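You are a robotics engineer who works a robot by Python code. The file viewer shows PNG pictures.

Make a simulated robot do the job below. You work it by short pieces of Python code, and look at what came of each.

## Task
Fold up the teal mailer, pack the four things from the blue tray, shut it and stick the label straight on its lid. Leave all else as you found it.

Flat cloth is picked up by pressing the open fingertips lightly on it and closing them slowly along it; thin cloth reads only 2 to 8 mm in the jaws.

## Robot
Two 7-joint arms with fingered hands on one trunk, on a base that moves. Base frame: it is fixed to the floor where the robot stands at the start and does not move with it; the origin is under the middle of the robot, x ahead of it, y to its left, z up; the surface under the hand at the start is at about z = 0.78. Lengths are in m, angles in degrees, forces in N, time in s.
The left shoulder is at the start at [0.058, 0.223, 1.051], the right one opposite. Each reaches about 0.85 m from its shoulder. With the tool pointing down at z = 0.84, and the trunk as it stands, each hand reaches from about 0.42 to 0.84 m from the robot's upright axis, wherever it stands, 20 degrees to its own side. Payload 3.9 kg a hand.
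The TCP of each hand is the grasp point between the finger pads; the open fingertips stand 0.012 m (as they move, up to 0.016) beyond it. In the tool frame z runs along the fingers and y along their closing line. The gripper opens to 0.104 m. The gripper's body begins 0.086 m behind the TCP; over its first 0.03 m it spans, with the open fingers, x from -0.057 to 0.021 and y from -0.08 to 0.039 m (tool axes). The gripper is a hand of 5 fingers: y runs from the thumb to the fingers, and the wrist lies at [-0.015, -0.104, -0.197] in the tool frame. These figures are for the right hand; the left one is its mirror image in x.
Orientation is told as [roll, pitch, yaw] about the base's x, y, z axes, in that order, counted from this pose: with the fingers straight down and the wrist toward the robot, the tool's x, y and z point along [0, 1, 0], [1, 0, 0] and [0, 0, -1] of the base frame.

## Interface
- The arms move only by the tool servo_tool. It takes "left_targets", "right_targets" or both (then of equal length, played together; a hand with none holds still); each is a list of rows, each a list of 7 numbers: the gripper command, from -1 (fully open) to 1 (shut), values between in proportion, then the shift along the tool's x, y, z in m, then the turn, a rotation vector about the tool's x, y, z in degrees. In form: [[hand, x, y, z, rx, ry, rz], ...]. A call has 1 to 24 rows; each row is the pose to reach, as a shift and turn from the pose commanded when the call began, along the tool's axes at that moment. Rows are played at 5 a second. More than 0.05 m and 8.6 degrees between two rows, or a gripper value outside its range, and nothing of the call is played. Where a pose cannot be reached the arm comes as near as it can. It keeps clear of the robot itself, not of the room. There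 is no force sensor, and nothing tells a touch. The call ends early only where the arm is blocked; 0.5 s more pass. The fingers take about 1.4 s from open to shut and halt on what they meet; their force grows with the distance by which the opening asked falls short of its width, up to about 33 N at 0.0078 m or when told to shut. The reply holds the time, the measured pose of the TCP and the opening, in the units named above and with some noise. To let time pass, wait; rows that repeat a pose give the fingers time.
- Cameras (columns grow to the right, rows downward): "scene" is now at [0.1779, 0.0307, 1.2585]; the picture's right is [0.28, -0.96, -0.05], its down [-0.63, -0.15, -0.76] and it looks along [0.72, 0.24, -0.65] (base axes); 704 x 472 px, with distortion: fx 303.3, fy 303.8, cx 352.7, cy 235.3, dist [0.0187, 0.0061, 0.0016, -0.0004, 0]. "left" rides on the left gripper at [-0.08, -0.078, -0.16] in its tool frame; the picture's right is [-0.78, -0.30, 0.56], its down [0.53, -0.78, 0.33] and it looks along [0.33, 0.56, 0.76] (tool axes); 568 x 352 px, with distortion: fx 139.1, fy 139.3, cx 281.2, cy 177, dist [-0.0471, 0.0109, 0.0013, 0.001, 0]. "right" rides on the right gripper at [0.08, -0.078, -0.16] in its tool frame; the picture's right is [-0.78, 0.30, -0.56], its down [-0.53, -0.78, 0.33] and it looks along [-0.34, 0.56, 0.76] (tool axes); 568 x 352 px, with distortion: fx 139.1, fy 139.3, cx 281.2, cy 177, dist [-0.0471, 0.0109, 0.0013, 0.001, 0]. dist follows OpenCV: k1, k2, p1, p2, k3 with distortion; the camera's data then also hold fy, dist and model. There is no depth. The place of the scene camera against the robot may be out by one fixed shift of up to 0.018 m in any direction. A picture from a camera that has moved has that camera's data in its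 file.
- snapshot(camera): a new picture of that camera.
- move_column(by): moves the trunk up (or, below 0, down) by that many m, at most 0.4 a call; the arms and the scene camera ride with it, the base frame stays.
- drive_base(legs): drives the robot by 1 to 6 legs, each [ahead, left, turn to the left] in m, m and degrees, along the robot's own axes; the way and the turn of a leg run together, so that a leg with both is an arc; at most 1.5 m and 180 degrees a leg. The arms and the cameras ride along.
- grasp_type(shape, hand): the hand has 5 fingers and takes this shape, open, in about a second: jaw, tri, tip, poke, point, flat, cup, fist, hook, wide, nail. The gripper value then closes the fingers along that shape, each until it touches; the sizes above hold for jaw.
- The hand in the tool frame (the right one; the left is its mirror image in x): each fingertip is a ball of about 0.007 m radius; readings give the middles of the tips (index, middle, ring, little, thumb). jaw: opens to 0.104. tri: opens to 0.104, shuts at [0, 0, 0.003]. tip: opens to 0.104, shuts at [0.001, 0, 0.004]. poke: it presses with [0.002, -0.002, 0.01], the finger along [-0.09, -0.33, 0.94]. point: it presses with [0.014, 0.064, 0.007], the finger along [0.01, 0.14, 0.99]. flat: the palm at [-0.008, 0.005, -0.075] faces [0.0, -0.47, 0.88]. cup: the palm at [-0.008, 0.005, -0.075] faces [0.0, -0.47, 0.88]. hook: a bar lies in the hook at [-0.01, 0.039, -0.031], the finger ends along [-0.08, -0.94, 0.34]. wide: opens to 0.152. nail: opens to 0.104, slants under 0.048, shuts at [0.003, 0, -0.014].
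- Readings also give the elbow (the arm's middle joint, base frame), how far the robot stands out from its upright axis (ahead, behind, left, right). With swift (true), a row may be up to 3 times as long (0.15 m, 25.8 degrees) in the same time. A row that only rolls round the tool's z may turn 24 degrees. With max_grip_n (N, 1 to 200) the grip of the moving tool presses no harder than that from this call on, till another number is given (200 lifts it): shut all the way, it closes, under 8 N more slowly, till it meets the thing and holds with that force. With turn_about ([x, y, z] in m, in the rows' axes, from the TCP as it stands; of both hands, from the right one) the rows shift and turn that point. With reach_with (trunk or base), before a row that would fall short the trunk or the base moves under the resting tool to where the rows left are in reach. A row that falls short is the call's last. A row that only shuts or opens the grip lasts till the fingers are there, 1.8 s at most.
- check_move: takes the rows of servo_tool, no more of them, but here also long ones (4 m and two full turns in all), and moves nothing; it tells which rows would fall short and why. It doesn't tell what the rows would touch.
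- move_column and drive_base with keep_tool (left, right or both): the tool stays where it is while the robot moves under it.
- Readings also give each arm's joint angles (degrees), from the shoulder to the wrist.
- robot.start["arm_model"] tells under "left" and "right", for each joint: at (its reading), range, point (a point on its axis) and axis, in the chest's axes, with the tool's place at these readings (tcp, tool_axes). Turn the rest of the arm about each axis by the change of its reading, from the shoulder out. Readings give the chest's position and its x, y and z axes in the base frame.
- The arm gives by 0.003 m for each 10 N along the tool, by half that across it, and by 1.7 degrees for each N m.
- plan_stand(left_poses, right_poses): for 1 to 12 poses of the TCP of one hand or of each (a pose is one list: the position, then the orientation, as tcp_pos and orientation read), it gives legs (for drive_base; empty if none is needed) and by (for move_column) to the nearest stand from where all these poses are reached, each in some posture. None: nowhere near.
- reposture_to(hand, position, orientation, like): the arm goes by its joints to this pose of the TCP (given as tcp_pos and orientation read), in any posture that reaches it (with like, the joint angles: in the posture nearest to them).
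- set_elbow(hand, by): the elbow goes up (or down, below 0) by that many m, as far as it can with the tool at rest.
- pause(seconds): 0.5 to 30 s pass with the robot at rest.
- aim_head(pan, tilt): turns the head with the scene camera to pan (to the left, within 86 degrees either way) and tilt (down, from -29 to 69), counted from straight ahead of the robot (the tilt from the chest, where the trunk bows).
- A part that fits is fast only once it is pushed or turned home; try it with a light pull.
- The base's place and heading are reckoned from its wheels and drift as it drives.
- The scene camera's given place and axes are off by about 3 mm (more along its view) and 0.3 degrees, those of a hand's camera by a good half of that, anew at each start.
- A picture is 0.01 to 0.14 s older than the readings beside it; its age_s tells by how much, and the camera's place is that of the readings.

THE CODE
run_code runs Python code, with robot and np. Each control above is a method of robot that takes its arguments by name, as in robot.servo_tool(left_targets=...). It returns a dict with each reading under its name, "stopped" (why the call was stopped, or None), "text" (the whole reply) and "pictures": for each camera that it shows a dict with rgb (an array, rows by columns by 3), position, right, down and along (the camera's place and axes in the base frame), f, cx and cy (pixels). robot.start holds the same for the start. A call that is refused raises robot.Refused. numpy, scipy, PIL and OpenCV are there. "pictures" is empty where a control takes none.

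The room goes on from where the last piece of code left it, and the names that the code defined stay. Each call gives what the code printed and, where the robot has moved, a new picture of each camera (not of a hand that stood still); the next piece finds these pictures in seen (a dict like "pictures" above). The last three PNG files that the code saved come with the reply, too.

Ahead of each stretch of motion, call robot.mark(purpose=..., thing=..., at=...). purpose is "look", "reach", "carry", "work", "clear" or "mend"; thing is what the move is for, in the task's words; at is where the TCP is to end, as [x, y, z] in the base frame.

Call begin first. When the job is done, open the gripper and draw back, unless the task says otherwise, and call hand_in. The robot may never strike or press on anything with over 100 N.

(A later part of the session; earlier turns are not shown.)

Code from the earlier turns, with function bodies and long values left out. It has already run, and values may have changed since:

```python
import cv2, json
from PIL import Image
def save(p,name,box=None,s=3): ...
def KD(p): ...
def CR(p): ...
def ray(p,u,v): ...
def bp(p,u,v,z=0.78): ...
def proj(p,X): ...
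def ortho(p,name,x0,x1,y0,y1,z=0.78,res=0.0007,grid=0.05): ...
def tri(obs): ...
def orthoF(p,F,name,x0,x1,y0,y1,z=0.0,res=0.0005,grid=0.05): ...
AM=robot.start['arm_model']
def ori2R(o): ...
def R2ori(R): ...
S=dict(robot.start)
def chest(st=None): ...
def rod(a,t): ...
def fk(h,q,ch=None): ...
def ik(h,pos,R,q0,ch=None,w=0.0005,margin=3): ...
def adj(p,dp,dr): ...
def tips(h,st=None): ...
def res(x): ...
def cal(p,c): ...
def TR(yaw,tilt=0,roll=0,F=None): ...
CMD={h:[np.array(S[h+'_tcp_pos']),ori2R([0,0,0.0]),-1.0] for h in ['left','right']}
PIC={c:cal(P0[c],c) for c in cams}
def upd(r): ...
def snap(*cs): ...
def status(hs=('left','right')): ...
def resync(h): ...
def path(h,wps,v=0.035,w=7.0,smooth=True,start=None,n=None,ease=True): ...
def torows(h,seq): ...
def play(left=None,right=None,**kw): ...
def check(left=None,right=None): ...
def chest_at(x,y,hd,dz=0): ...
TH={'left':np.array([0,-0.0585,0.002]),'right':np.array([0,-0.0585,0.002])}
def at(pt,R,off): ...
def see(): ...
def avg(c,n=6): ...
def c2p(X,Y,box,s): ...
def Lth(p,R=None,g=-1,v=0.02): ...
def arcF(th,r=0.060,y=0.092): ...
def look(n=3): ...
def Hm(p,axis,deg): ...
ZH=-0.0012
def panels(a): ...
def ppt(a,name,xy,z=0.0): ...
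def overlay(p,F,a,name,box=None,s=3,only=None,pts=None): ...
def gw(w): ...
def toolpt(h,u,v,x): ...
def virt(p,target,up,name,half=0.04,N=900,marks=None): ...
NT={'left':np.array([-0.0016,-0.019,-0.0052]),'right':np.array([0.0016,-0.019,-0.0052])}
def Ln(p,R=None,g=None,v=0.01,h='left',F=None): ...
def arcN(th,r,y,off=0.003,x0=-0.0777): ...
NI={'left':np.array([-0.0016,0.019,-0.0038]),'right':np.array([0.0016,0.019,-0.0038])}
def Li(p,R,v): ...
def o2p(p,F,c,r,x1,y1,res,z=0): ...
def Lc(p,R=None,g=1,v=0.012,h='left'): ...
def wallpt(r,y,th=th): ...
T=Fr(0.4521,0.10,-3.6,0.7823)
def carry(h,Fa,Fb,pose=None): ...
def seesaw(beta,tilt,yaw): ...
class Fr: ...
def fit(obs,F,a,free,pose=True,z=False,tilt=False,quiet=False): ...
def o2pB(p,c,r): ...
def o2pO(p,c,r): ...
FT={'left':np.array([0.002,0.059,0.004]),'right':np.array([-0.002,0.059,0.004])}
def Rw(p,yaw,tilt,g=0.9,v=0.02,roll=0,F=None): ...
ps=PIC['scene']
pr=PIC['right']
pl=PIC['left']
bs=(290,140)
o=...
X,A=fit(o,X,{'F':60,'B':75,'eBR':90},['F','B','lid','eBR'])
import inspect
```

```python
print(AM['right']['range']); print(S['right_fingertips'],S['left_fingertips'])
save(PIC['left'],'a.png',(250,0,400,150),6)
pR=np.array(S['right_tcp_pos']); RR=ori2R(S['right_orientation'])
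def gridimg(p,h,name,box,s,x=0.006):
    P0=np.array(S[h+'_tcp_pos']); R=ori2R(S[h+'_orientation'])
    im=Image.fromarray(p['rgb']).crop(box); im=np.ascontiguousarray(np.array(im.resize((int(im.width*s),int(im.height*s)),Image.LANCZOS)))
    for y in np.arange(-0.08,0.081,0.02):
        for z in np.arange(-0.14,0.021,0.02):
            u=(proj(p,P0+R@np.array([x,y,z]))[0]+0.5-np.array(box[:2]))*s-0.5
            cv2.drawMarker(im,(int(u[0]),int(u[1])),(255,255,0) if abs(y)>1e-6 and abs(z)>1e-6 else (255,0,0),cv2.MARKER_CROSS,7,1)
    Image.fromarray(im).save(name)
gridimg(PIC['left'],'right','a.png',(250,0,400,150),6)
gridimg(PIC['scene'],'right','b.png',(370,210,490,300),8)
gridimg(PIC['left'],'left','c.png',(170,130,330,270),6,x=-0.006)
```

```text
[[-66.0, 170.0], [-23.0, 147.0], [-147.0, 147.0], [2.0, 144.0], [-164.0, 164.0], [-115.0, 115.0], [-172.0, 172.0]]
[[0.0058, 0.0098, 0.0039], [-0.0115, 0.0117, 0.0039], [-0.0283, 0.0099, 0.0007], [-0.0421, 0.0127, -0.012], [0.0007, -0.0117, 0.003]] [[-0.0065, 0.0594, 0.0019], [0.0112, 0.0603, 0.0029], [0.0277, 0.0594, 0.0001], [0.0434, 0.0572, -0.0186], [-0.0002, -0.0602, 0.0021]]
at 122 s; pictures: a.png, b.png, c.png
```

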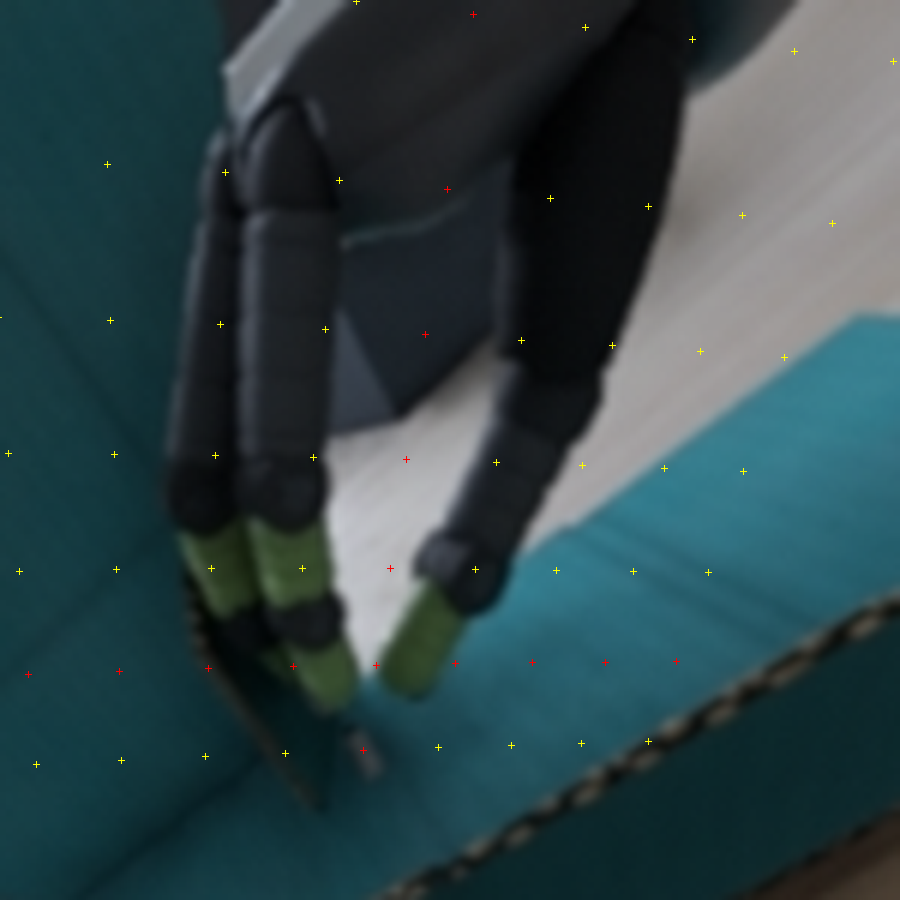

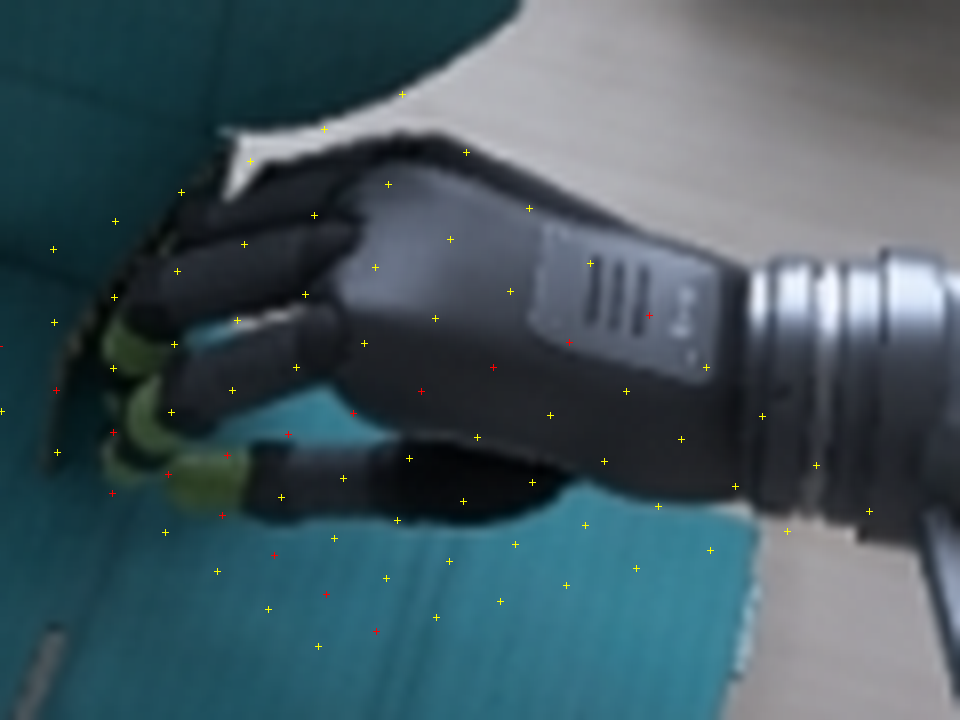

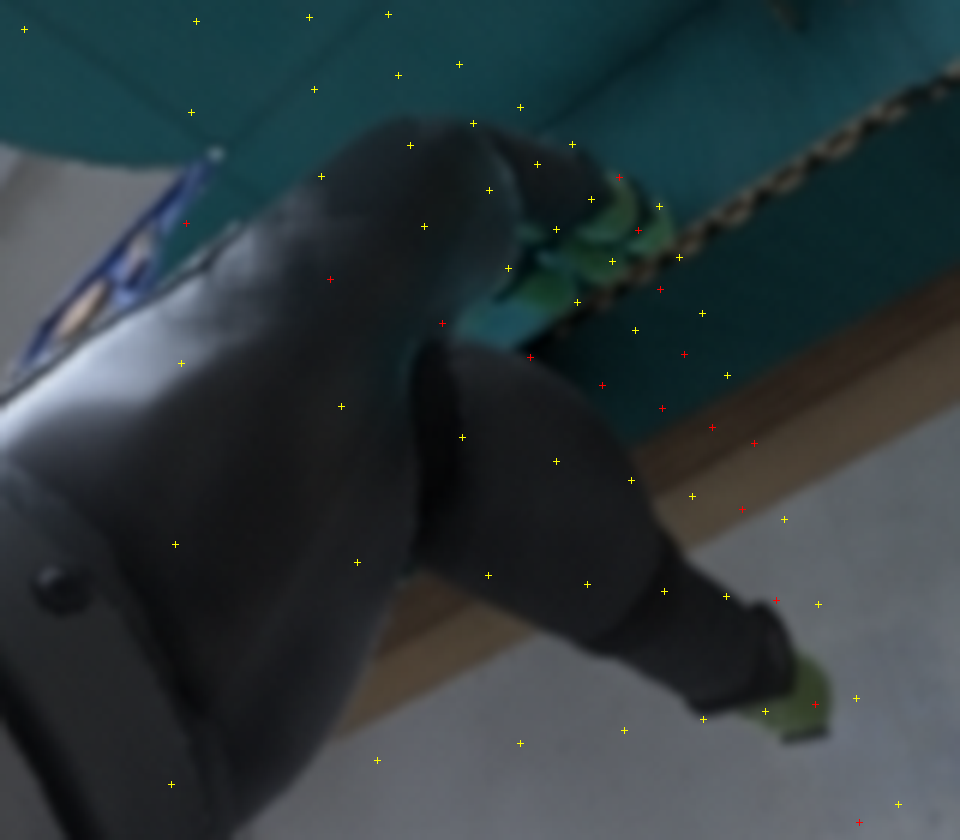

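```python
OPEN=np.array([[0.006,0.059,0.003],[-0.011,0.059,0.004],[-0.028,0.06,0],[-0.043,0.057,-0.019],[0,-0.06,0.002]])
SHUT=np.array([[0.006,0.007,0.004],[-0.011,0.008,0.004],[-0.027,0.008,0],[-0.042,0.01,-0.012],[0,-0.008,0.003]])
BASE=np.array([[0.013,0.029,-0.082],[-0.008,0.031,-0.086],[-0.028,0.028,-0.084],[-0.047,0.023,-0.082],[0.003,-0.033,-0.095]])
def tipo(h,i,g):
    t=OPEN[i]+(SHUT[i]-OPEN[i])*(g+1)/2
    return t*np.array([1 if h=='right' else -1,1,1])
def hand(h,pos,R,g,tp=None):
    """spheres: centres(world), radii, labels"""
    C=[];r=[];L=[]
    for i,nm in enumerate(['idx','mid','ring','lit','th']):
        t=tipo('right',i,g) if tp is None else np.array(tp[i])*np.array([1 if h=='right' else -1,1,1]); b=BASE[i]; d=t-b; n=np.array([0,d[2],-d[1]]); n/=np.linalg.norm(n)
        fs=np.linspace(0,1,19)
        if i<4: bu=np.interp(fs,[0,0.54,0.83,1],[0,0.0075,0.006,0]); rr=np.interp(fs,[0,0.54,0.83,1],[0.0095,0.0088,0.008,0.007])
        else: bu=-np.interp(fs,[0,0.45,0.77,1],[0,0.006,0.003,0]); rr=np.interp(fs,[0,0.2,0.45,0.77,1],[0.018,0.016,0.011,0.0095,0.0075])
        for f,bb,q in zip(fs,bu,rr): C.append(b+d*f+n*bb); r.append(q); L.append('%s%.2f'%(nm,f))
    for f in np.linspace(0,1,6):
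        for x in np.linspace(0.006,-0.04,4):
            C.append([x*(1-0.4*f)-0.006*f,0.015-0.055*f,-0.092-0.04*f]); r.append(0.015+0.008*f); L.append('palm')
    for f,q in ((0,0.03),(0.33,0.035),(0.66,0.04),(1,0.055)): C.append(np.array([-0.015,-0.055,-0.14])*(1-f)+np.array([-0.015,-0.104,-0.197])*f); r.append(q); L.append('wrist')
    C.append([0.08,-0.078,-0.16]); r.append(0.022); L.append('cam')
    C.append([0.05,-0.078,-0.165]); r.append(0.012); L.append('cam')
    C=np.array(C)*np.array([1 if h=='right' else -1,1,1])
    return C@R.T+pos,np.array(r),L
def pdist(C,r,F,M,poly):
    """signed clearance of spheres to a panel (3 mm thick under z=0); also local coords"""
    Q=(((C-F.o)@F.R)-M[:3,3])@M[:3,:3]; P=np.array(poly); n=len(P)
    dm=np.full(len(Q),9.); ins=np.zeros(len(Q),bool)
    for i in range(n):
        a,b=P[i],P[(i+1)%n]; e=b-a; t=np.clip((Q[:,:2]-a)@e/(e@e),0,1); dm=np.minimum(dm,np.linalg.norm(Q[:,:2]-a-t[:,None]*e,axis=1))
        cond=((a[1]>Q[:,1])!=(b[1]>Q[:,1]))&(Q[:,0]<(b[0]-a[0])*(Q[:,1]-a[1])/(b[1]-a[1]+1e-12)+a[0]); ins^=cond
    dm[ins]=0; dz=np.maximum(np.abs(Q[:,2]+0.0015)-0.0015,0)
    return np.hypot(dm,dz)-r,Q
def clear(h,row,F,a,skip=(),thr=0.006,table=True,tp=None):
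    C,r,L=hand(h,*row[:3],tp=tp); out=[]
    for k,(M,poly) in panels(a).items():
        if k in skip or k.startswith('slot'): continue
        d,Q=pdist(C,r,F,M,poly); i=d.argmin()
        if d[i]<thr: out.append('%s:%s %.0f'%(k,L[i],d[i]*1000))
    if table:
        Q=(C-T.o)@T.R; dx=np.maximum(-Q[:,0],0); dz=np.maximum(np.abs(Q[:,2]+0.003+0.015)-0.015,0); d=np.hypot(dx,dz)-r; i=d.argmin()
        if d[i]<thr: out.append('table:%s %.0f'%(L[i],d[i]*1000))
    return out
def hh(rl,rr):
    C1,r1,L1=hand('left',*rl[:3]); C2,r2,L2=hand('right',*rr[:3]); D=np.linalg.norm(C1[:,None]-C2[None],axis=2)-r1[:,None]-r2[None]; i,j=np.unravel_index(D.argmin(),D.shape); return '%s-%s %.0f'%(L1[i],L2[j],D[i,j]*1000)
def pushsim(h,rows,F,a,key,start=None,rest=lambda m:0.52*m,sub=4,other=None,panel=None,q0=None,mx=0):
    a=dict(a); prev=start or CMD[h]; mx=max(mx,a.get(key,0)); panel=panel or [key]; q=q0 or S[h+'_joint angles']
    for n,row in enumerate(rows):
        info=''
        for s in path(h,[row],start=prev,n=sub,ease=False):
            C,r,L=hand(h,*s)
            def dd(v):
                b=dict(a); b[key]=v; pn=panels(b); res=[pdist(C,r,F,*pn[k]) for k in panel]; j=int(np.argmin([x[0].min() for x in res])); d,Q=res[j]; i=d.argmin(); return d[i],L[i],Q[i]
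            v=a.get(key,0)
            while v-1>rest(mx) and dd(v-1)[0]>0: v-=1
            k=0
            while dd(v)[0]<0 and k<40: v+=1;k+=1
            a[key]=v; mx=max(mx,v); d,l,Q=dd(v); info='%s d%.0f at(%.3f,%.3f,%.3f)'%(l,d*1000,*Q)
        q,e,ea,pts=ik(h,row[0],row[1],q)
        print(n,F.l(row[0]).round(3),key,'%.0f'%a[key],info,clear(h,row,F,a,skip=panel),hh(*((other,row) if h=='right' else (row,other))) if other else '','ik%.0f'%(e*1000),q.round().astype(int)); prev=row
    return a
def Fw(h,i,p,yaw,tilt,g=0.9,v=0.02,roll=0,F=None):
    F=F or X; R=TR(yaw,tilt,roll,F)
    return (at(F.w(p),R,tipo(h,i,g)),R,g,v)
Lnow=[np.array(S['left_tcp_pos']),ori2R(S['left_orientation']),-1]
print(clear('left',Lnow,X,A,thr=0.015), clear('right',CMD['right'],X,A))
h='right'
w1=[Fw(h,3,(0.040,-0.104,0.053),97,40,v=0.012),Fw(h,3,(0.046,-0.083,0.053),95,40,v=0.01)]
r1=path(h,w1)
a=dict(A,B=76,lid=2)
a=pushsim(h,r1,X,a,'eBR',other=Lnow)
w2=[Fw(h,3,(0.02,-0.115,0.06),90,40,v=0.02),Fw(h,3,(-0.02,-0.19,0.065),82,40,v=0.035),Fw(h,3,(-0.075,-0.212,0.055),76,40,v=0.04),Fw(h,3,(-0.118,-0.205,0.04),72,40,v=0.03),Fw(h,3,(-0.118,-0.175,0.035),72,40,v=0.025)]
r2=path(h,w2,start=r1[-1])
a=pushsim(h,r2,X,a,'eBR',start=r1[-1],other=Lnow)
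w3=[Fw(h,3,(-0.095,-0.175,0.035),72,40,v=0.015),Fw(h,3,(-0.05,-0.165,0.045),78,40,v=0.018),Fw(h,0,(-0.05,-0.135,0.045),90,40,v=0.018),Fw(h,0,(-0.04,-0.11,0.045),98,40,v=0.015),Fw(h,0,(-0.05,-0.082,0.043),100,40,v=0.012)]
r3=path(h,w3,start=r2[-1])
a=pushsim(h,r3,X,dict(a,F=67),'eFR',start=r2[-1],other=Lnow)
```

```text
['base:mid1.00 -0', 'F:th0.06 7', 'table:mid1.00 3'] ['eBR:ring1.00 4']
0 [ 0.008 -0.123  0.037] eBR 104 ring1.00 d0 at(0.112,-0.172,-0.010) [] idx0.72-idx1.00 66 ik0 [ 16  36 -28  99 108 -49 -74]
1 [ 0.002 -0.116  0.036] eBR 110 ring1.00 d0 at(0.110,-0.178,-0.010) [] idx0.67-idx1.00 56 ik0 [ 16  36 -29 100 107 -48 -73]
2 [-0.001 -0.108  0.036] eBR 117 lit1.00 d0 at(0.123,-0.169,-0.010) [] idx0.67-idx1.00 48 ik0 [ 16  35 -30 100 105 -47 -72]
3 [ 0.001 -0.1    0.036] eBR 125 lit1.00 d0 at(0.123,-0.170,-0.010) [] idx0.72-idx1.00 42 ik0 [ 17  34 -30 100 104 -46 -71]
4 [ 0.003 -0.092  0.036] eBR 133 lit1.00 d1 at(0.124,-0.172,-0.011) [] idx0.72-idx1.00 36 ik0 [ 18  33 -31  99 103 -45 -70]
5 [ 0.004 -0.088  0.036] eBR 136 lit1.00 d1 at(0.124,-0.173,-0.011) [] idx0.78-idx1.00 33 ik0 [ 18  33 -32  99 102 -45 -69]
0 [-0.003 -0.096  0.037] eBR 125 lit1.00 d1 at(0.124,-0.175,-0.011) [] idx0.67-idx1.00 36 ik0 [ 16  34 -31 102 101 -43 -68]
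1 [-0.015 -0.109  0.041] eBR 108 ring1.00 d1 at(0.110,-0.196,-0.010) [] idx0.56-idx1.00 44 ik0 [ 12  37 -30 107  99 -39 -65]
2 [-0.03  -0.129  0.044] eBR 86 lit1.00 d1 at(0.123,-0.197,-0.008) [] idx0.33-idx0.89 61 ik0 [  6  40 -28 113  98 -35 -63]
3 [-0.046 -0.158  0.046] eBR 71 lit1.00 d24 at(0.121,-0.222,-0.011) [] idx0.11-idx0.83 86 ik0 [ -2  45 -24 119  98 -31 -63]
4 [-0.063 -0.186  0.047] eBR 71 lit1.00 d57 at(0.119,-0.248,-0.035) [] cam-idx0.39 110 ik0 [-12  48 -18 124  99 -26 -65]
5 [-0.098 -0.197  0.041] eBR 71 lit1.00 d91 at(0.104,-0.283,-0.038) ['eFR:idx0.94 -7'] cam-idx0.39 91 ik0 [-22  49 -17 129  95 -19 -66]
6 [-0.129 -0.2    0.033] eBR 71 lit1.00 d117 at(0.089,-0.312,-0.034) ['eFR:ring1.00 1'] cam-idx0.39 77 ik0 [-30  47 -18 133  88 -13 -65]
7 [-0.154 -0.194  0.024] eBR 71 lit1.00 d136 at(0.074,-0.333,-0.022) [] cam-idx0.33 66 ik0 [-35  41 -19 134  79 -12 -64]
8 [-0.158 -0.174  0.019] eBR 71 lit1.00 d131 at(0.068,-0.329,-0.002) ['eFR:lit0.83 3'] cam-idx0.17 50 ik0 [-34  33 -19 133  70 -18 -59]
9 [-0.158 -0.163  0.018] eBR 71 lit1.00 d128 at(0.067,-0.325,0.008) ['eFR:lit0.72 2'] cam-idx0.11 42 ik0 [-33  30 -19 132  67 -20 -58]
0 [-0.151 -0.163  0.018] eFR 4 lit0.72 d1 at(-0.143,-0.179,-0.012) [] cam-idx0.06 44 ik0 [ -8  55 -52 132 121  14 -98]
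1 [-0.137 -0.163  0.018] eFR 16 lit0.67 d0 at(-0.141,-0.181,-0.012) [] cam-idx0.00 49 ik0 [ -6  55 -51 131 123  13 -97]
2 [-0.12  -0.162  0.021] eFR 31 lit0.61 d0 at(-0.141,-0.184,-0.012) [] cam-idx0.00 55 ik0 [ -2  57 -52 129 126  10 -96]
3 [-0.104 -0.159  0.025] eFR 45 lit0.83 d0 at(-0.125,-0.180,-0.011) [] cam-idx0.00 65 ik0 [  3  58 -53 127 129   6 -95]
4 [-0.088 -0.157  0.029] eFR 57 lit0.83 d0 at(-0.122,-0.189,-0.011) [] cam-idx0.00 76 ik0 [  9  59 -54 125 131   2 -94]
5 [-0.072 -0.153  0.033] eFR 69 ring0.83 d1 at(-0.118,-0.179,-0.012) [] idx0.06-idx0.83 83 ik0 [ 14  59 -56 122 132  -4 -92]
6 [-0.056 -0.148  0.038] eFR 78 ring0.83 d1 at(-0.116,-0.191,-0.012) [] idx0.11-idx0.83 77 ik0 [ 19  59 -56 118 133 -11 -90]
7 [-0.043 -0.142  0.042] eFR 85 mid1.00 d0 at(-0.104,-0.180,-0.010) [] idx0.22-idx0.83 72 ik0 [ 24  57 -56 114 133 -18 -89]
8 [-0.037 -0.129  0.042] eFR 98 idx1.00 d1 at(-0.108,-0.167,-0.011) [] idx0.28-idx0.83 61 ik0 [ 28  54 -58 110 133 -23 -87]
9 [-0.033 -0.117  0.042] eFR 110 idx1.00 d1 at(-0.107,-0.170,-0.011) [] idx0.56-mid1.00 49 ik0 [ 32  52 -59 107 132 -27 -87]
10 [-0.037 -0.106  0.041] eFR 122 idx1.00 d1 at(-0.107,-0.170,-0.011) [] idx0.56-mid1.00 38 ik0 [ 33  50 -61 106 131 -27 -86]
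11 [-0.041 -0.095  0.04 ] eFR 133 idx1.00 d0 at(-0.108,-0.171,-0.010) [] idx0.56-mid1.00 26 ik0 [ 34  49 -62 105 130 -27 -85]
12 [-0.042 -0.091  0.04 ] eFR 138 idx1.00 d1 at(-0.108,-0.173,-0.011) [] idx0.56-mid1.00 21 ik0 [ 35  48 -63 105 129 -26 -84]
at 122 s; pictures: none, as the robot has not moved
```

```python
a=dict(A,B=76,lid=2,eBR=136)
w2=[Fw(h,3,(0.022,-0.115,0.062),90,38,v=0.02),Fw(h,3,(-0.02,-0.18,0.085),82,34,v=0.035),Fw(h,3,(-0.08,-0.203,0.085),76,30,v=0.04),Fw(h,3,(-0.124,-0.200,0.065),72,28,v=0.03),Fw(h,3,(-0.124,-0.177,0.040),72,28,v=0.022)]
r2=path(h,w2,start=r1[-1])
a=pushsim(h,r2,X,a,'eBR',start=r1[-1],other=Lnow)
w3=[Fw(h,3,(-0.095,-0.175,0.038),72,28,v=0.015),Fw(h,3,(-0.05,-0.165,0.046),78,32,v=0.018),Fw(h,0,(-0.05,-0.135,0.045),90,38,v=0.018),Fw(h,0,(-0.04,-0.11,0.045),98,40,v=0.015),Fw(h,0,(-0.05,-0.083,0.043),100,40,v=0.012)]
r3=path(h,w3,start=r2[-1])
a=pushsim(h,r3,X,dict(a,F=67),'eFR',start=r2[-1],other=Lnow)
check(right=r1+r2+r3)
```

```text
0 [-0.003 -0.096  0.038] eBR 125 lit1.00 d1 at(0.125,-0.174,-0.011) [] idx0.67-idx1.00 37 ik0 [ 16  35 -31 103 100 -43 -66]
1 [-0.015 -0.111  0.043] eBR 107 ring1.00 d1 at(0.112,-0.195,-0.010) [] idx0.56-idx1.00 46 ik0 [ 13  38 -30 109  96 -39 -61]
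2 [-0.031 -0.133  0.051] eBR 71 lit1.00 d7 at(0.130,-0.200,0.012) [] idx0.22-idx0.83 64 ik0 [  8  43 -29 116  91 -35 -54]
3 [-0.05  -0.16   0.061] eBR 71 lit1.00 d31 at(0.135,-0.229,-0.009) [] idx0.00-idx0.83 85 ik0 [  0  48 -25 124  83 -31 -44]
4 [-0.075 -0.182  0.068] eBR 71 lit1.00 d66 at(0.136,-0.262,-0.023) [] cam-idx0.44 92 ik0 [-10  49 -18 133  71 -31 -34]
5 [-0.112 -0.194  0.068] eBR 71 lit1.00 d104 at(0.127,-0.301,-0.025) [] cam-idx0.50 68 ik0 [-21  44 -13 141  56 -35 -26]
6 [-0.142 -0.195  0.059] eBR 71 lit1.00 d129 at(0.111,-0.327,-0.018) [] cam-idx0.44 51 ik9 [-30  28  -6 141  59 -44 -40]
7 [-0.166 -0.19   0.046] eBR 71 lit1.00 d146 at(0.092,-0.345,-0.009) [] cam-idx0.33 40 ik13 [-37  11  -3 141  57 -52 -54]
8 [-0.166 -0.175  0.03 ] eBR 71 lit0.94 d138 at(0.081,-0.337,0.004) [] cam-idx0.11 32 ik3 [-37   3  -4 141  50 -57 -56]
9 [-0.166 -0.169  0.023] eBR 71 lit0.89 d135 at(0.079,-0.333,0.011) ['eFR:lit0.78 6'] cam-idx0.00 28 ik0 [-37   2  -6 140  48 -56 -56]
0 [-0.158 -0.168  0.023] eFR 0 lit0.78 d1 at(-0.146,-0.176,-0.011) [] cam-idx0.00 30 ik0 [-34  10  -9 140  46 -51 -48]
1 [-0.143 -0.167  0.022] eFR 15 lit0.67 d0 at(-0.146,-0.177,-0.011) [] cam-idx0.00 35 ik0 [-31  10  -8 138  47 -53 -47]
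2 [-0.127 -0.165  0.023] eFR 30 lit0.61 d0 at(-0.145,-0.179,-0.011) [] cam-idx0.00 43 ik0 [-27  12  -7 136  51 -53 -47]
3 [-0.11  -0.163  0.026] eFR 44 lit0.61 d0 at(-0.141,-0.184,-0.012) [] cam-idx0.00 55 ik0 [-23  14  -6 133  56 -54 -49]
4 [-0.093 -0.16   0.029] eFR 55 lit0.78 d0 at(-0.127,-0.187,-0.011) [] cam-idx0.00 68 ik0 [-19  16  -5 130  62 -55 -51]
5 [-0.077 -0.155  0.033] eFR 66 ring0.83 d0 at(-0.118,-0.176,-0.011) [] cam-idx0.00 82 ik0 [-14  18  -5 126  69 -57 -54]
6 [-0.061 -0.15   0.038] eFR 76 ring0.83 d0 at(-0.117,-0.188,-0.011) [] idx0.11-idx0.83 78 ik0 [ -9  19  -5 121  76 -60 -58]
7 [-0.044 -0.145  0.042] eFR 83 mid0.83 d1 at(-0.120,-0.185,-0.012) [] idx0.17-idx0.83 74 ik0 [ -4  19  -5 116  82 -63 -62]
8 [-0.038 -0.132  0.042] eFR 95 mid1.00 d0 at(-0.102,-0.182,-0.010) [] idx0.22-idx0.83 63 ik0 [  0  19  -6 111  85 -66 -65]
9 [-0.033 -0.119  0.042] eFR 108 idx1.00 d1 at(-0.106,-0.171,-0.011) [] idx0.56-mid1.00 51 ik0 [  5  18  -8 107  88 -68 -68]
10 [-0.037 -0.108  0.041] eFR 120 idx1.00 d0 at(-0.107,-0.169,-0.010) [] idx0.56-mid1.00 39 ik0 [  6  17 -10 106  87 -68 -67]
11 [-0.041 -0.097  0.04 ] eFR 132 idx1.00 d0 at(-0.108,-0.171,-0.010) [] idx0.56-mid1.00 28 ik0 [  6  16 -11 105  86 -68 -67]
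12 [-0.042 -0.092  0.04 ] eFR 137 idx1.00 d0 at(-0.108,-0.172,-0.010) [] idx0.56-mid1.00 22 ik0 [  7  16 -12 105  85 -68 -67]
right hand would fall short: row 12 (row 12: joint 4 at its end (1 is at the shoulder); short by 0.027 m and 3.0 degrees; another posture of the arm reaches the last pose; with reach_with the robot looks for a place from which the rows are in reach)
right fingertips at the last pose, as now bent (base frame): [[0.472, 0.024, 0.825], [0.489, 0.026, 0.826], [0.506, 0.024, 0.827], [0.52, 0.019, 0.839], [0.479, 0.008, 0.812]]
at 122 s; pictures: scene
```

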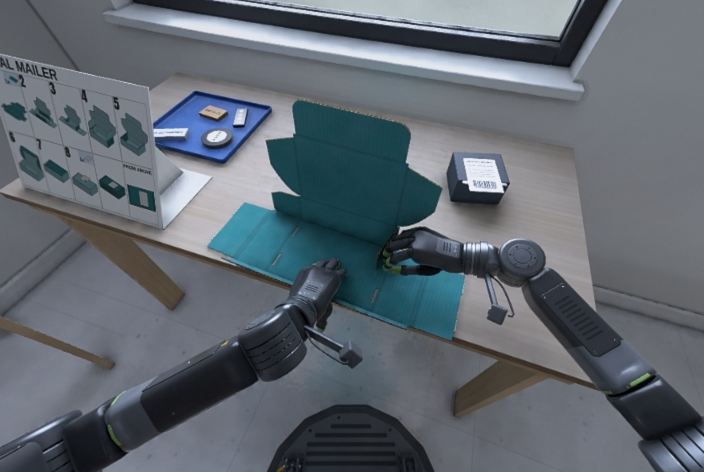

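```python
def Tf(x,y,yaw): p=T.w((x,y,0)); return Fr(p[0],p[1],T.yaw+yaw,0.7823)
X2=Tf(0.048,0.005,-4)
def rollpose(F,fin,th,x=0.0,yaw=90,h='right',v=0.015):
    """fin, th: (u,z) of finger-ball and thumb-ball centres"""
    s=-1 if h=='right' else 1
    du,dz=th[0]-fin[0],fin[1]-th[1]; tilt=np.degrees(np.arctan2(dz,du)); d=np.hypot(du,dz); g=float(np.clip(1-2*(d-0.0155)/0.1035,-1,1))
    return Fw(h,1,(x,s*(0.12+fin[0]),fin[1]),-s*yaw,tilt,g,v,F=F)
h='right'
ear=[Fw(h,3,(-0.08,-0.203,0.085),80,38),Fw(h,3,(-0.124,-0.200,0.065),78,38),Fw(h,3,(-0.124,-0.177,0.040),78,38),Fw(h,3,(-0.05,-0.165,0.046),80,38),Fw(h,0,(-0.05,-0.083,0.043),100,40)]
ro=[Fw(h,2,(-0.05,-0.29,0.03),72,50,0.5,F=X2),Fw(h,2,(-0.05,-0.262,-0.022),72,50,0.5,F=X2),Fw(h,2,(-0.05,-0.225,0.09),78,48,0.2,F=X2),Fw(h,1,(0,-0.128,0.14),90,45,-0.5,F=X2),rollpose(X2,(-0.063,0.09),(0.011,0.06)),rollpose(X2,(-0.053,0.037),(0.011,0.03)),rollpose(X2,(-0.016,0.02),(0.009,0.017))]
le=[CMD['left'],Fw('left',1,(-0.072,0.0,0.012),0,15,-1,F=X2),Fw('left',1,(-0.005,0.04,0.0),0,18,-1,F=X2),Fw('left',1,(-0.005,0.04,0.0),0,-3,-1,F=X2)]
print(S['base'] if 'base' in S else [k for k in S])
for bx,by,hd,dz in [(-0.335,-0.185,15.5,0.1),(-0.40,-0.207,15.5,0.1),(-0.44,-0.22,15.5,0.1),(-0.42,-0.17,20,0.1)]:
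    p=T.w((bx,by,0)); ch=chest_at(p[0],p[1],hd,dz); print('stand',bx,by,hd,dz)
    for hh_,ws in (('right',[CMD['right']]+ear+ro),('left',le)):
        q=S[hh_+'_joint angles']
        for w in ws:
            q,e,ea,pts=ik(hh_,w[0],w[1],q,ch); print('  ',hh_[0],'%.0f %.0f'%(e*1000,ea),q.round().astype(int))
```

```text
['stopped', 'text', 'time', 'left_tcp_pos', 'left_orientation', 'left_width', 'left_shape', 'left_fingertips', 'left_joint angles', 'left_elbow', 'right_tcp_pos', 'right_orientation', 'right_width', 'right_shape', 'right_fingertips', 'right_joint angles', 'right_elbow', 'trunk travel left (down, up)', 'robot x, y, heading', 'stands out', 'chest position', 'chest axes', 'head pan, tilt', 'pictures', 'arm_model', "left joints allow a turn about the tool's z of", "right joints allow a turn about the tool's z of"]
stand -0.335 -0.185 15.5 0.1
   r 0 0 [ 17  39 -25 108 106 -47 -71]
   r 3 1 [ -9  71 -38 141 110   5 -77]
   r 4 1 [-15  65 -45 141 104  10 -83]
   r 0 0 [ -2  61 -58 138 118  15 -98]
   r 0 0 [ 16  64 -61 132 130   8 -95]
   r 0 0 [ 41  52 -67 113 129 -20 -84]
   r 0 0 [ -47   31   10  122  140  -44 -122]
   r 0 0 [ -39   27    2  113  136  -44 -125]
   r 0 0 [ -42   44    3  135  134  -27 -109]
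   r 0 0 [  3  58 -23 130 116 -24 -70]
   r 0 0 [ 22  34 -31 130  57 -59 -17]
   r 0 0 [ 29  30 -39 126  48 -74 -11]
   r 0 0 [ 26  33 -38 126  50 -70 -14]
   l 0 0 [ 18  30 -58 131 -13 -73  48]
   l 11 1 [ 23  51 -75 141 -22 -67  67]
   l 0 0 [ 31  52 -71 132 -13 -58  67]
   l 0 0 [ 47  46 -69 132  24 -77  54]
stand -0.4 -0.207 15.5 0.1
   r 0 0 [ 28  34 -28  94 108 -53 -73]
   r 0 0 [-14  33  -6 135  77 -41 -49]
   r 0 0 [-23  30  -9 137  71 -37 -53]
   r 0 0 [-20  26 -14 132  68 -36 -56]
   r 0 0 [ -5  27 -12 123  75 -42 -53]
   r 0 0 [ 21  20 -19 100  91 -62 -66]
   r 0 0 [-27   9  22 119 108 -63 -92]
   r 0 0 [ -23    5   17  110  105  -63 -100]
   r 0 0 [-20  11  15 129  95 -61 -74]
   r 0 0 [  8  16   3 119  87 -69 -57]
   r 0 0 [ 23  11 -14 117  55 -80 -36]
   r 0 0 [ 28  11 -22 112  45 -88 -30]
   r 0 0 [ 25  13 -20 113  46 -86 -33]
   l 0 0 [ 26  28 -54 122  -3 -70  45]
   l 0 0 [ 17  43 -52 136  -5 -63  48]
   l 0 0 [ 24  42 -51 123   1 -52  46]
   l 0 0 [ 40  36 -51 120  28 -78  37]
stand -0.44 -0.22 15.5 0.1
   r 0 0 [ 35  30 -28  84 108 -56 -76]
   r 0 0 [ -4  33  -8 129  77 -44 -47]
   r 0 0 [-13  29 -10 132  70 -39 -49]
   r 0 0 [-11  26 -15 127  68 -38 -52]
   r 0 0 [  3  26 -14 117  76 -44 -53]
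   r 0 0 [ 28  18 -19  91  92 -64 -69]
   r 0 0 [-19  10  20 115 104 -62 -88]
   r 0 0 [-16   6  15 106 103 -62 -97]
   r 0 0 [-12  12  13 124  92 -62 -70]
   r 0 0 [ 16  16   2 111  87 -70 -58]
   r 0 0 [ 29  11 -14 108  57 -78 -38]
   r 0 0 [ 34  11 -22 103  47 -85 -33]
   r 0 0 [ 31  13 -21 104  49 -83 -35]
   l 0 0 [ 31  26 -53 115   1 -67  43]
   l 0 0 [ 22  41 -51 130   2 -61  45]
   l 0 0 [ 30  39 -50 115   7 -50  42]
   l 0 0 [ 45  34 -51 111  31 -76  33]
stand -0.42 -0.17 20 0.1
   r 0 0 [ 22  41 -19  94 115 -55 -78]
   r 0 0 [-26  52   2 133 102 -24 -64]
   r 0 0 [-33  48  -2 136  95 -19 -66]
   r 0 0 [-26  43 -10 132  87 -20 -63]
   r 0 0 [-11  44 -10 123  94 -28 -62]
   r 0 0 [ 18  35 -19 101 105 -55 -72]
   r 0 0 [-32  16  27 115 121 -61 -98]
   r 0 0 [ -27   13   21  107  118  -61 -105]
   r 0 0 [-28  22  22 127 111 -54 -81]
   r 0 0 [  1  35   5 118 105 -56 -63]
   r 0 0 [ 21  29 -13 119  68 -69 -33]
   r 0 0 [ 27  28 -22 115  56 -79 -25]
   r 0 0 [ 23  31 -19 116  58 -76 -29]
   l 0 0 [ 31  16 -59 114  -5 -71  42]
   l 0 0 [ 23  31 -58 130  -5 -68  43]
   l 0 0 [ 30  30 -56 117   1 -56  41]
   l 0 0 [ 43  23 -54 112  24 -82  34]
at 122 s; pictures: none, as the robot has not moved
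```

```python
h='right'
w2=[Fw(h,3,(0.022,-0.115,0.062),90,39,v=0.02),Fw(h,3,(-0.012,-0.175,0.092),80,38,v=0.035)]
rows=path(h,w1+w2)
robot.mark(purpose='work',thing='teal mailer: right back ear',at=w1[-1][0].tolist())
play(right=r1)
snap('scene','left'); P1={k:PIC[k] for k in PIC}; status(['right'])
robot.mark(purpose='reach',thing='teal mailer: right front ear',at=X.w((-0.16,-0.17,0.025)).tolist())
play(right=path(h,w2))
Lc=list(CMD['left'])
r=upd(robot.drive_base(legs=[[-0.08,0,0]],keep_tool='left')); print(r['text'][:400])
resync('right'); status()
look()
overlay(P1['scene'],X,dict(A,B=76,eBR=136,lid=2),'a.png',(250,90,500,340),4)
overlay(PIC['scene'],X,dict(A,B=75,eBR=70,lid=2),'b.png',(200,70,500,340),4)
overlay(PIC['right'],X,dict(A,B=75,eBR=70,lid=2),'c.png',None,2)
```

```text
right B [-0.0915 -0.0478  0.0376] ori [-0.2, -40.2, 88.6] err [ 3.7 -0.5 -0.3] 0.3 deg w 0.006 jaw q [18.2, 32.7, -31.1, 99.0, 102.3, -45.2, -69.7]
t 123.8 stopped None chest [0.089, -0.0642, 1.1601]
time: 127.7
left_tcp_pos: [0.4476, 0.0736, 0.7782]
left_orientation: [0.3, -15.2, -3.6]
left_width: 0.1014
left_shape: jaw
left_fingertips: [[-0.0065, 0.0594, 0.0019], [0.0105, 0.0592, 0.0034], [0.0277, 0.0594, 0.0001], [0.0434, 0.0572, -0.0186], [-0.0002, -0.0602, 0.0021]]
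left_joint angles: [26.0, 26.6, -54.5, 113.9, -0.5, -64.8, 45.5]
left_elbow: [0.079, 0.3015, 0.8864]
right_tcp_pos: [0.3797, 
left B [-0.1519  0.033  -0.0018] ori [0.3, -15.2, -3.6] err [2.6 0.2 9.3] 2.2 deg w 0.1014 jaw q [26.0, 26.6, -54.5, 113.9, -0.5, -64.8, 45.5]
right B [-0.2603 -0.1007  0.0763] ori [0.2, -38.2, 73.4] err [0. 0. 0.] 0.0 deg w 0.006 jaw q [-3.9, 52.1, -24.4, 128.6, 80.5, -22.4, -40.2]
t 127.7 stopped None chest [0.0096, -0.0875, 1.1606]
at 128 s; pictures: scene, right, a.png, b.png, c.png
```

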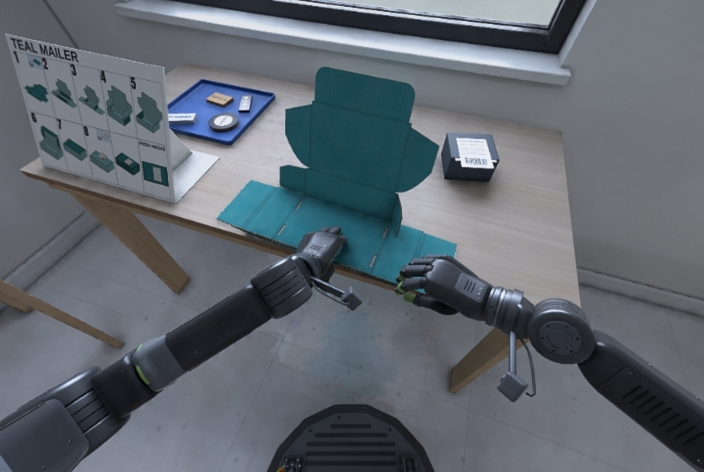

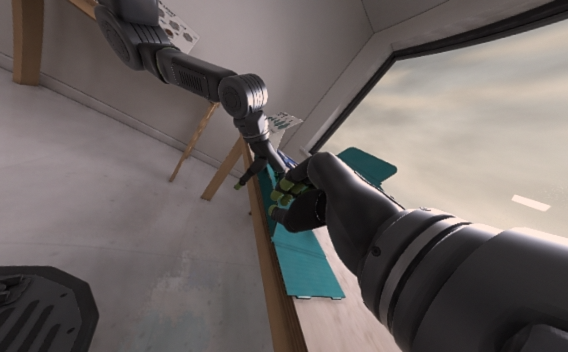

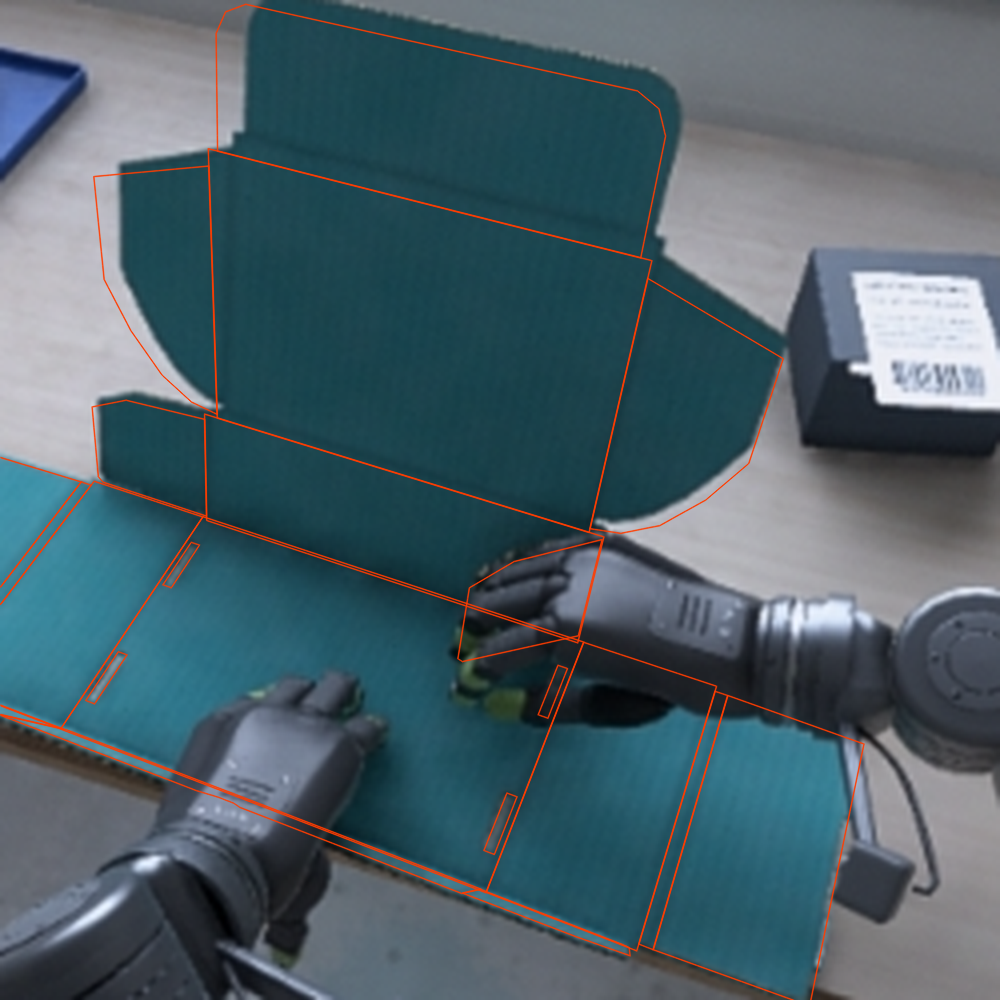

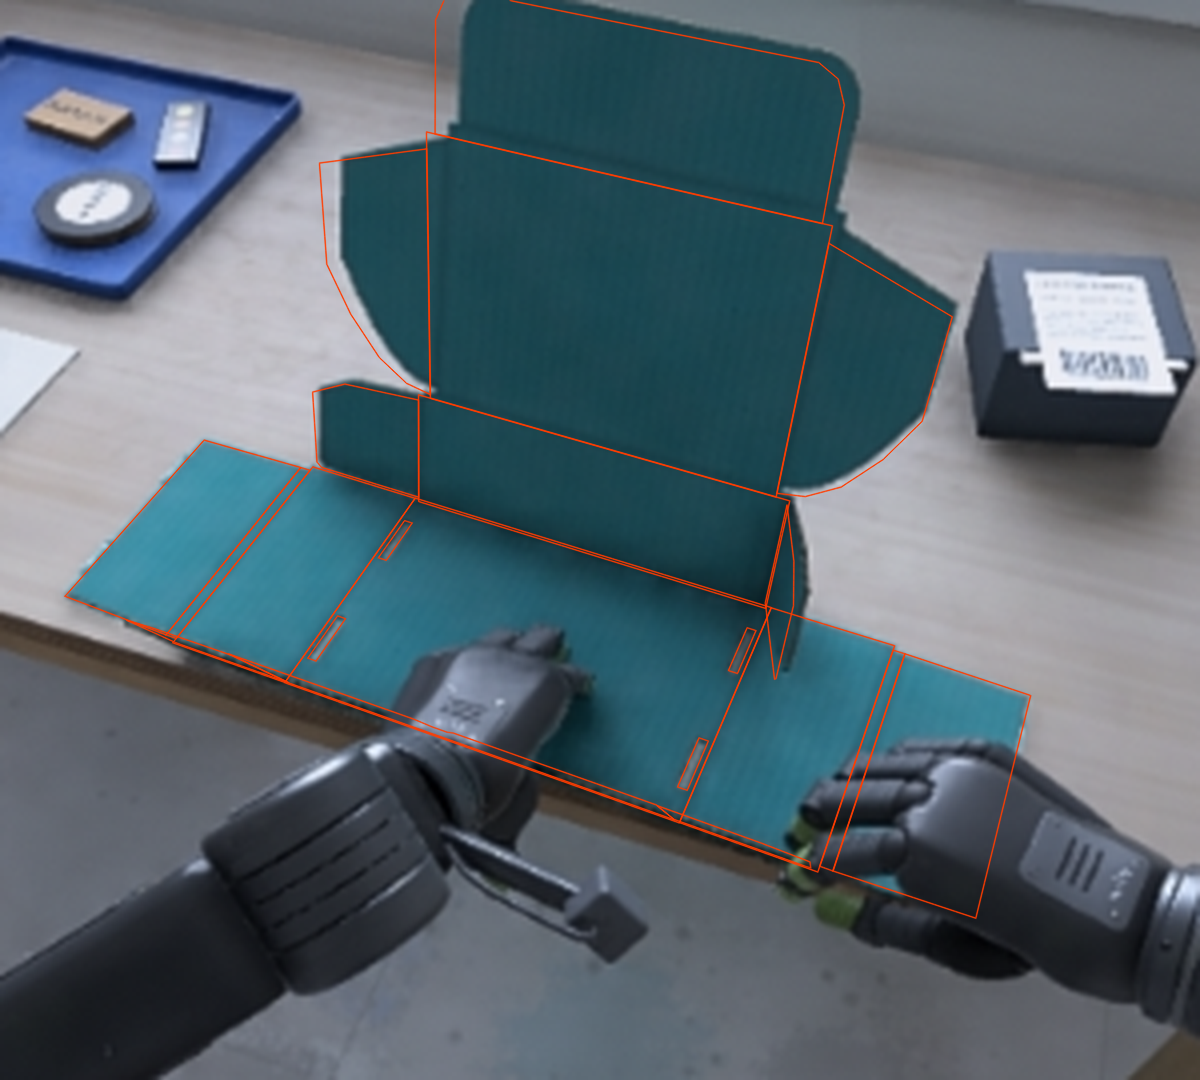

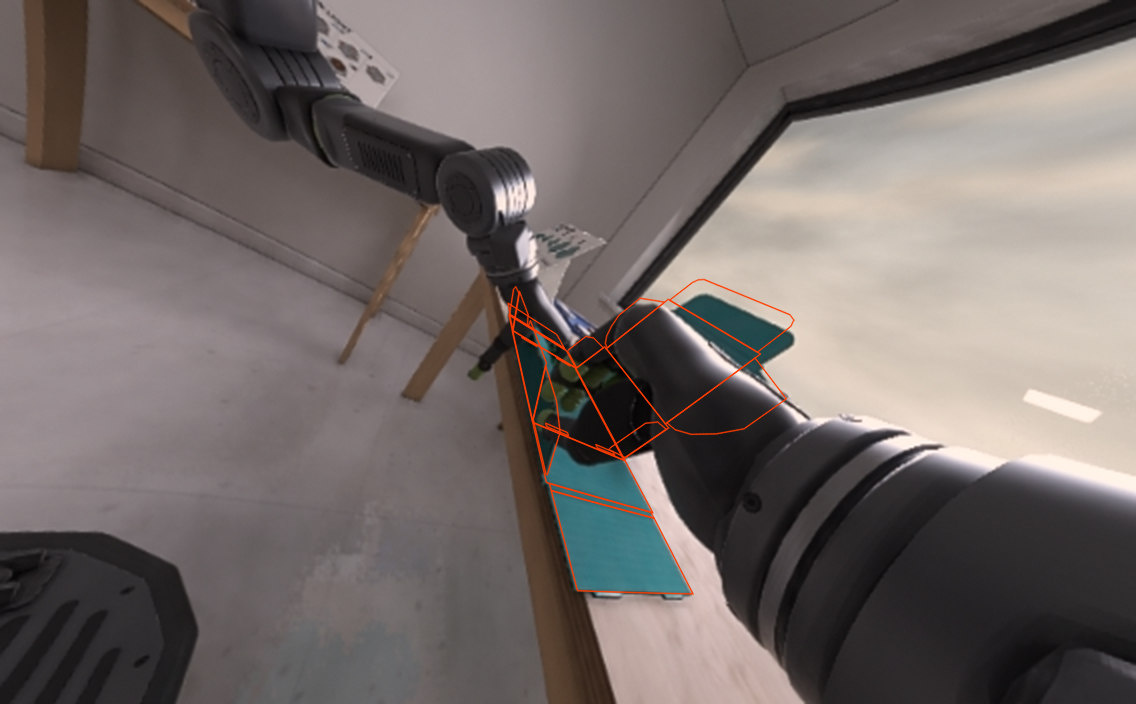

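```python
p=PIC['scene']; o=(200,70); cp=lambda x,y:c2p(x,y,o,4)
obs=[(p,cp(342,158),'dL',(0.279,0.175)),(p,cp(956,306),'dR',(0.279,-0.175)),(p,cp(345,380),'eBL',(0.1475,0.168)),(p,cp(320,389),'eBL',(0.1355,0.1916)),(p,cp(787,669),'eBR',(0.0825,-0.1916)),(p,cp(203,440),'iL',(0.0735,0.2755)),(p,cp(65,596),'iL',(-0.0735,0.2755)),(p,cp(1030,696),'iR',(0.0735,-0.2755))]
G,A=fit(obs,X,dict(A,B=72,eBR=62,lid=0),['B','lid','eBR'])
X=G
h='right'
print(X.l(tips('right')).round(3))
w3=[Fw(h,3,(-0.124,-0.200,0.068),76,38,v=0.025),Fw(h,3,(-0.122,-0.177,0.040),76,38,v=0.022),Fw(h,3,(-0.095,-0.175,0.038),76,38,v=0.015),Fw(h,3,(-0.05,-0.165,0.046),80,38,v=0.018),Fw(h,0,(-0.05,-0.135,0.045),90,39,v=0.018),Fw(h,0,(-0.042,-0.11,0.045),98,40,v=0.015),Fw(h,0,(-0.054,-0.082,0.043),100,40,v=0.012)]
r3=path(h,w3)
a=pushsim(h,r3,X,dict(A,F=64),'eFR',other=Lnow)
check(right=r3)
```

```text
pose [0.529  0.1015 0.7823] T [0.0766 0.0063 0.    ] yaw -6.56 pitch 0.0 roll 0.0 {'B': 67.3, 'lid': 4.3, 'eBR': 65.8} res [-0.7, -0.7, 0.4, -0.5, 1.6, -0.1, -0.5, -0.1, -0.1, 0.5, -0.0, 0.2, -0.4, 0.2, -0.2, 0.2]
[[-0.131 -0.191  0.077]
 [-0.114 -0.194  0.077]
 [-0.099 -0.199  0.08 ]
 [-0.085 -0.207  0.09 ]
 [-0.129 -0.209  0.064]]
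0 [-0.138 -0.199  0.067] eFR 0 ring1.00 d17 at(-0.160,-0.196,0.004) [] cam-idx0.56 59 ik0 [ -6  50 -24 129  75 -22 -38]
1 [-0.158 -0.194  0.055] eFR 0 ring1.00 d18 at(-0.158,-0.192,-0.019) [] cam-idx0.56 50 ik0 [-12  44 -23 131  65 -23 -34]
2 [-0.165 -0.184  0.041] eFR 0 lit1.00 d12 at(-0.152,-0.192,-0.015) [] cam-idx0.44 45 ik0 [-13  41 -24 129  61 -23 -35]
3 [-0.163 -0.171  0.025] eFR 0 lit0.83 d5 at(-0.149,-0.180,-0.014) [] cam-idx0.22 42 ik0 [-11  38 -27 126  60 -23 -36]
4 [-0.151 -0.168  0.022] eFR 8 lit0.72 d1 at(-0.147,-0.179,-0.011) [] cam-idx0.11 44 ik0 [ -8  38 -28 124  63 -22 -37]
5 [-0.137 -0.167  0.021] eFR 21 lit0.67 d1 at(-0.143,-0.181,-0.012) [] cam-idx0.06 49 ik0 [ -6  39 -28 122  66 -22 -39]
6 [-0.121 -0.164  0.023] eFR 35 lit0.61 d0 at(-0.141,-0.185,-0.012) [] cam-idx0.06 55 ik0 [ -2  40 -30 119  72 -23 -42]
7 [-0.104 -0.162  0.026] eFR 48 lit0.78 d1 at(-0.127,-0.184,-0.012) [] cam-idx0.06 64 ik0 [  2  41 -30 117  78 -25 -46]
8 [-0.088 -0.159  0.03 ] eFR 59 lit0.83 d1 at(-0.120,-0.190,-0.012) [] cam-idx0.06 75 ik0 [  6  40 -30 113  85 -28 -51]
9 [-0.072 -0.154  0.034] eFR 69 ring0.83 d0 at(-0.115,-0.181,-0.011) [] idx0.06-idx0.83 83 ik0 [ 10  39 -29 109  92 -33 -58]
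10 [-0.057 -0.149  0.039] eFR 78 ring0.83 d1 at(-0.113,-0.193,-0.012) [] idx0.11-idx0.83 77 ik0 [ 14  37 -28 104  97 -39 -63]
11 [-0.043 -0.142  0.042] eFR 85 mid0.83 d0 at(-0.116,-0.188,-0.011) [] idx0.22-idx0.83 71 ik0 [ 18  35 -28  99 101 -44 -67]
12 [-0.038 -0.129  0.042] eFR 98 mid1.00 d1 at(-0.099,-0.183,-0.011) [] idx0.22-idx0.83 59 ik0 [ 22  32 -29  94 104 -49 -71]
13 [-0.036 -0.116  0.042] eFR 110 idx1.00 d0 at(-0.105,-0.170,-0.010) [] idx0.56-mid1.00 47 ik0 [ 25  30 -30  90 105 -53 -73]
14 [-0.04  -0.106  0.041] eFR 123 idx1.00 d1 at(-0.106,-0.168,-0.011) [] idx0.50-mid1.00 36 ik0 [ 25  29 -31  89 105 -53 -73]
15 [-0.044 -0.095  0.04 ] eFR 135 idx1.00 d1 at(-0.107,-0.170,-0.011) [] idx0.50-mid1.00 25 ik0 [ 26  27 -32  89 104 -53 -73]
16 [-0.046 -0.091  0.04 ] eFR 140 idx1.00 d1 at(-0.108,-0.171,-0.011) [] idx0.44-mid0.94 20 ik0 [ 27  27 -33  88 104 -53 -73]
every row is in reach
right fingertips at the last pose, as now bent (base frame): [[0.466, 0.028, 0.826], [0.483, 0.029, 0.826], [0.499, 0.027, 0.829], [0.514, 0.022, 0.84], [0.473, 0.011, 0.813]]
at 128 s; pictures: scene
```

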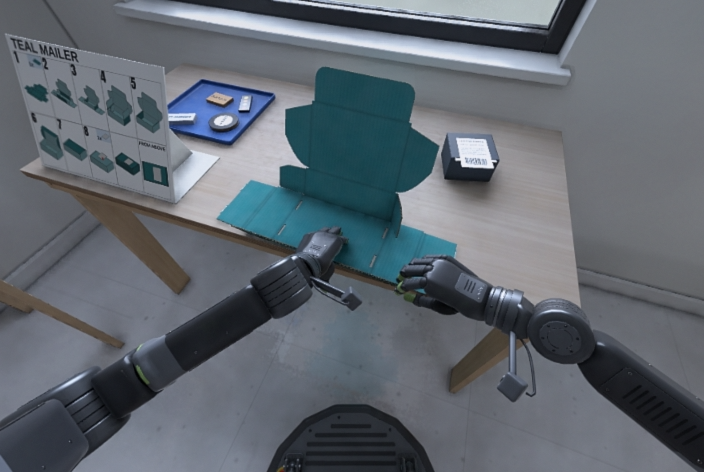

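```python
robot.mark(purpose='work',thing='teal mailer: right front ear',at=r3[-1][0].tolist())
play(right=r3); status(); look()
overlay(PIC['scene'],X,dict(A,eFR=138),'a.png',(200,130,480,340),4)
overlay(PIC['right'],X,dict(A,eFR=138),'b.png',(130,70,430,330),4)
overlay(PIC['left'],X,dict(A,eFR=138),'c.png',(200,0,560,240),3)
```

```text
left B [-0.151   0.0329 -0.0021] ori [0.4, -15.2, -3.5] err [3.5 0.3 9. ] 2.2 deg w 0.1011 jaw q [25.8, 26.5, -54.5, 114.0, -0.9, -64.7, 45.5]
right B [-0.1428 -0.0279  0.043 ] ori [0.3, -40.1, 92.8] err [0.4 0.7 0.8] 0.5 deg w 0.006 jaw q [27.7, 29.3, -36.0, 90.0, 106.1, -49.5, -72.2]
t 132.1 stopped None chest [0.0121, -0.0876, 1.1593]
at 132 s; pictures: scene, right, a.png, b.png, c.png
```

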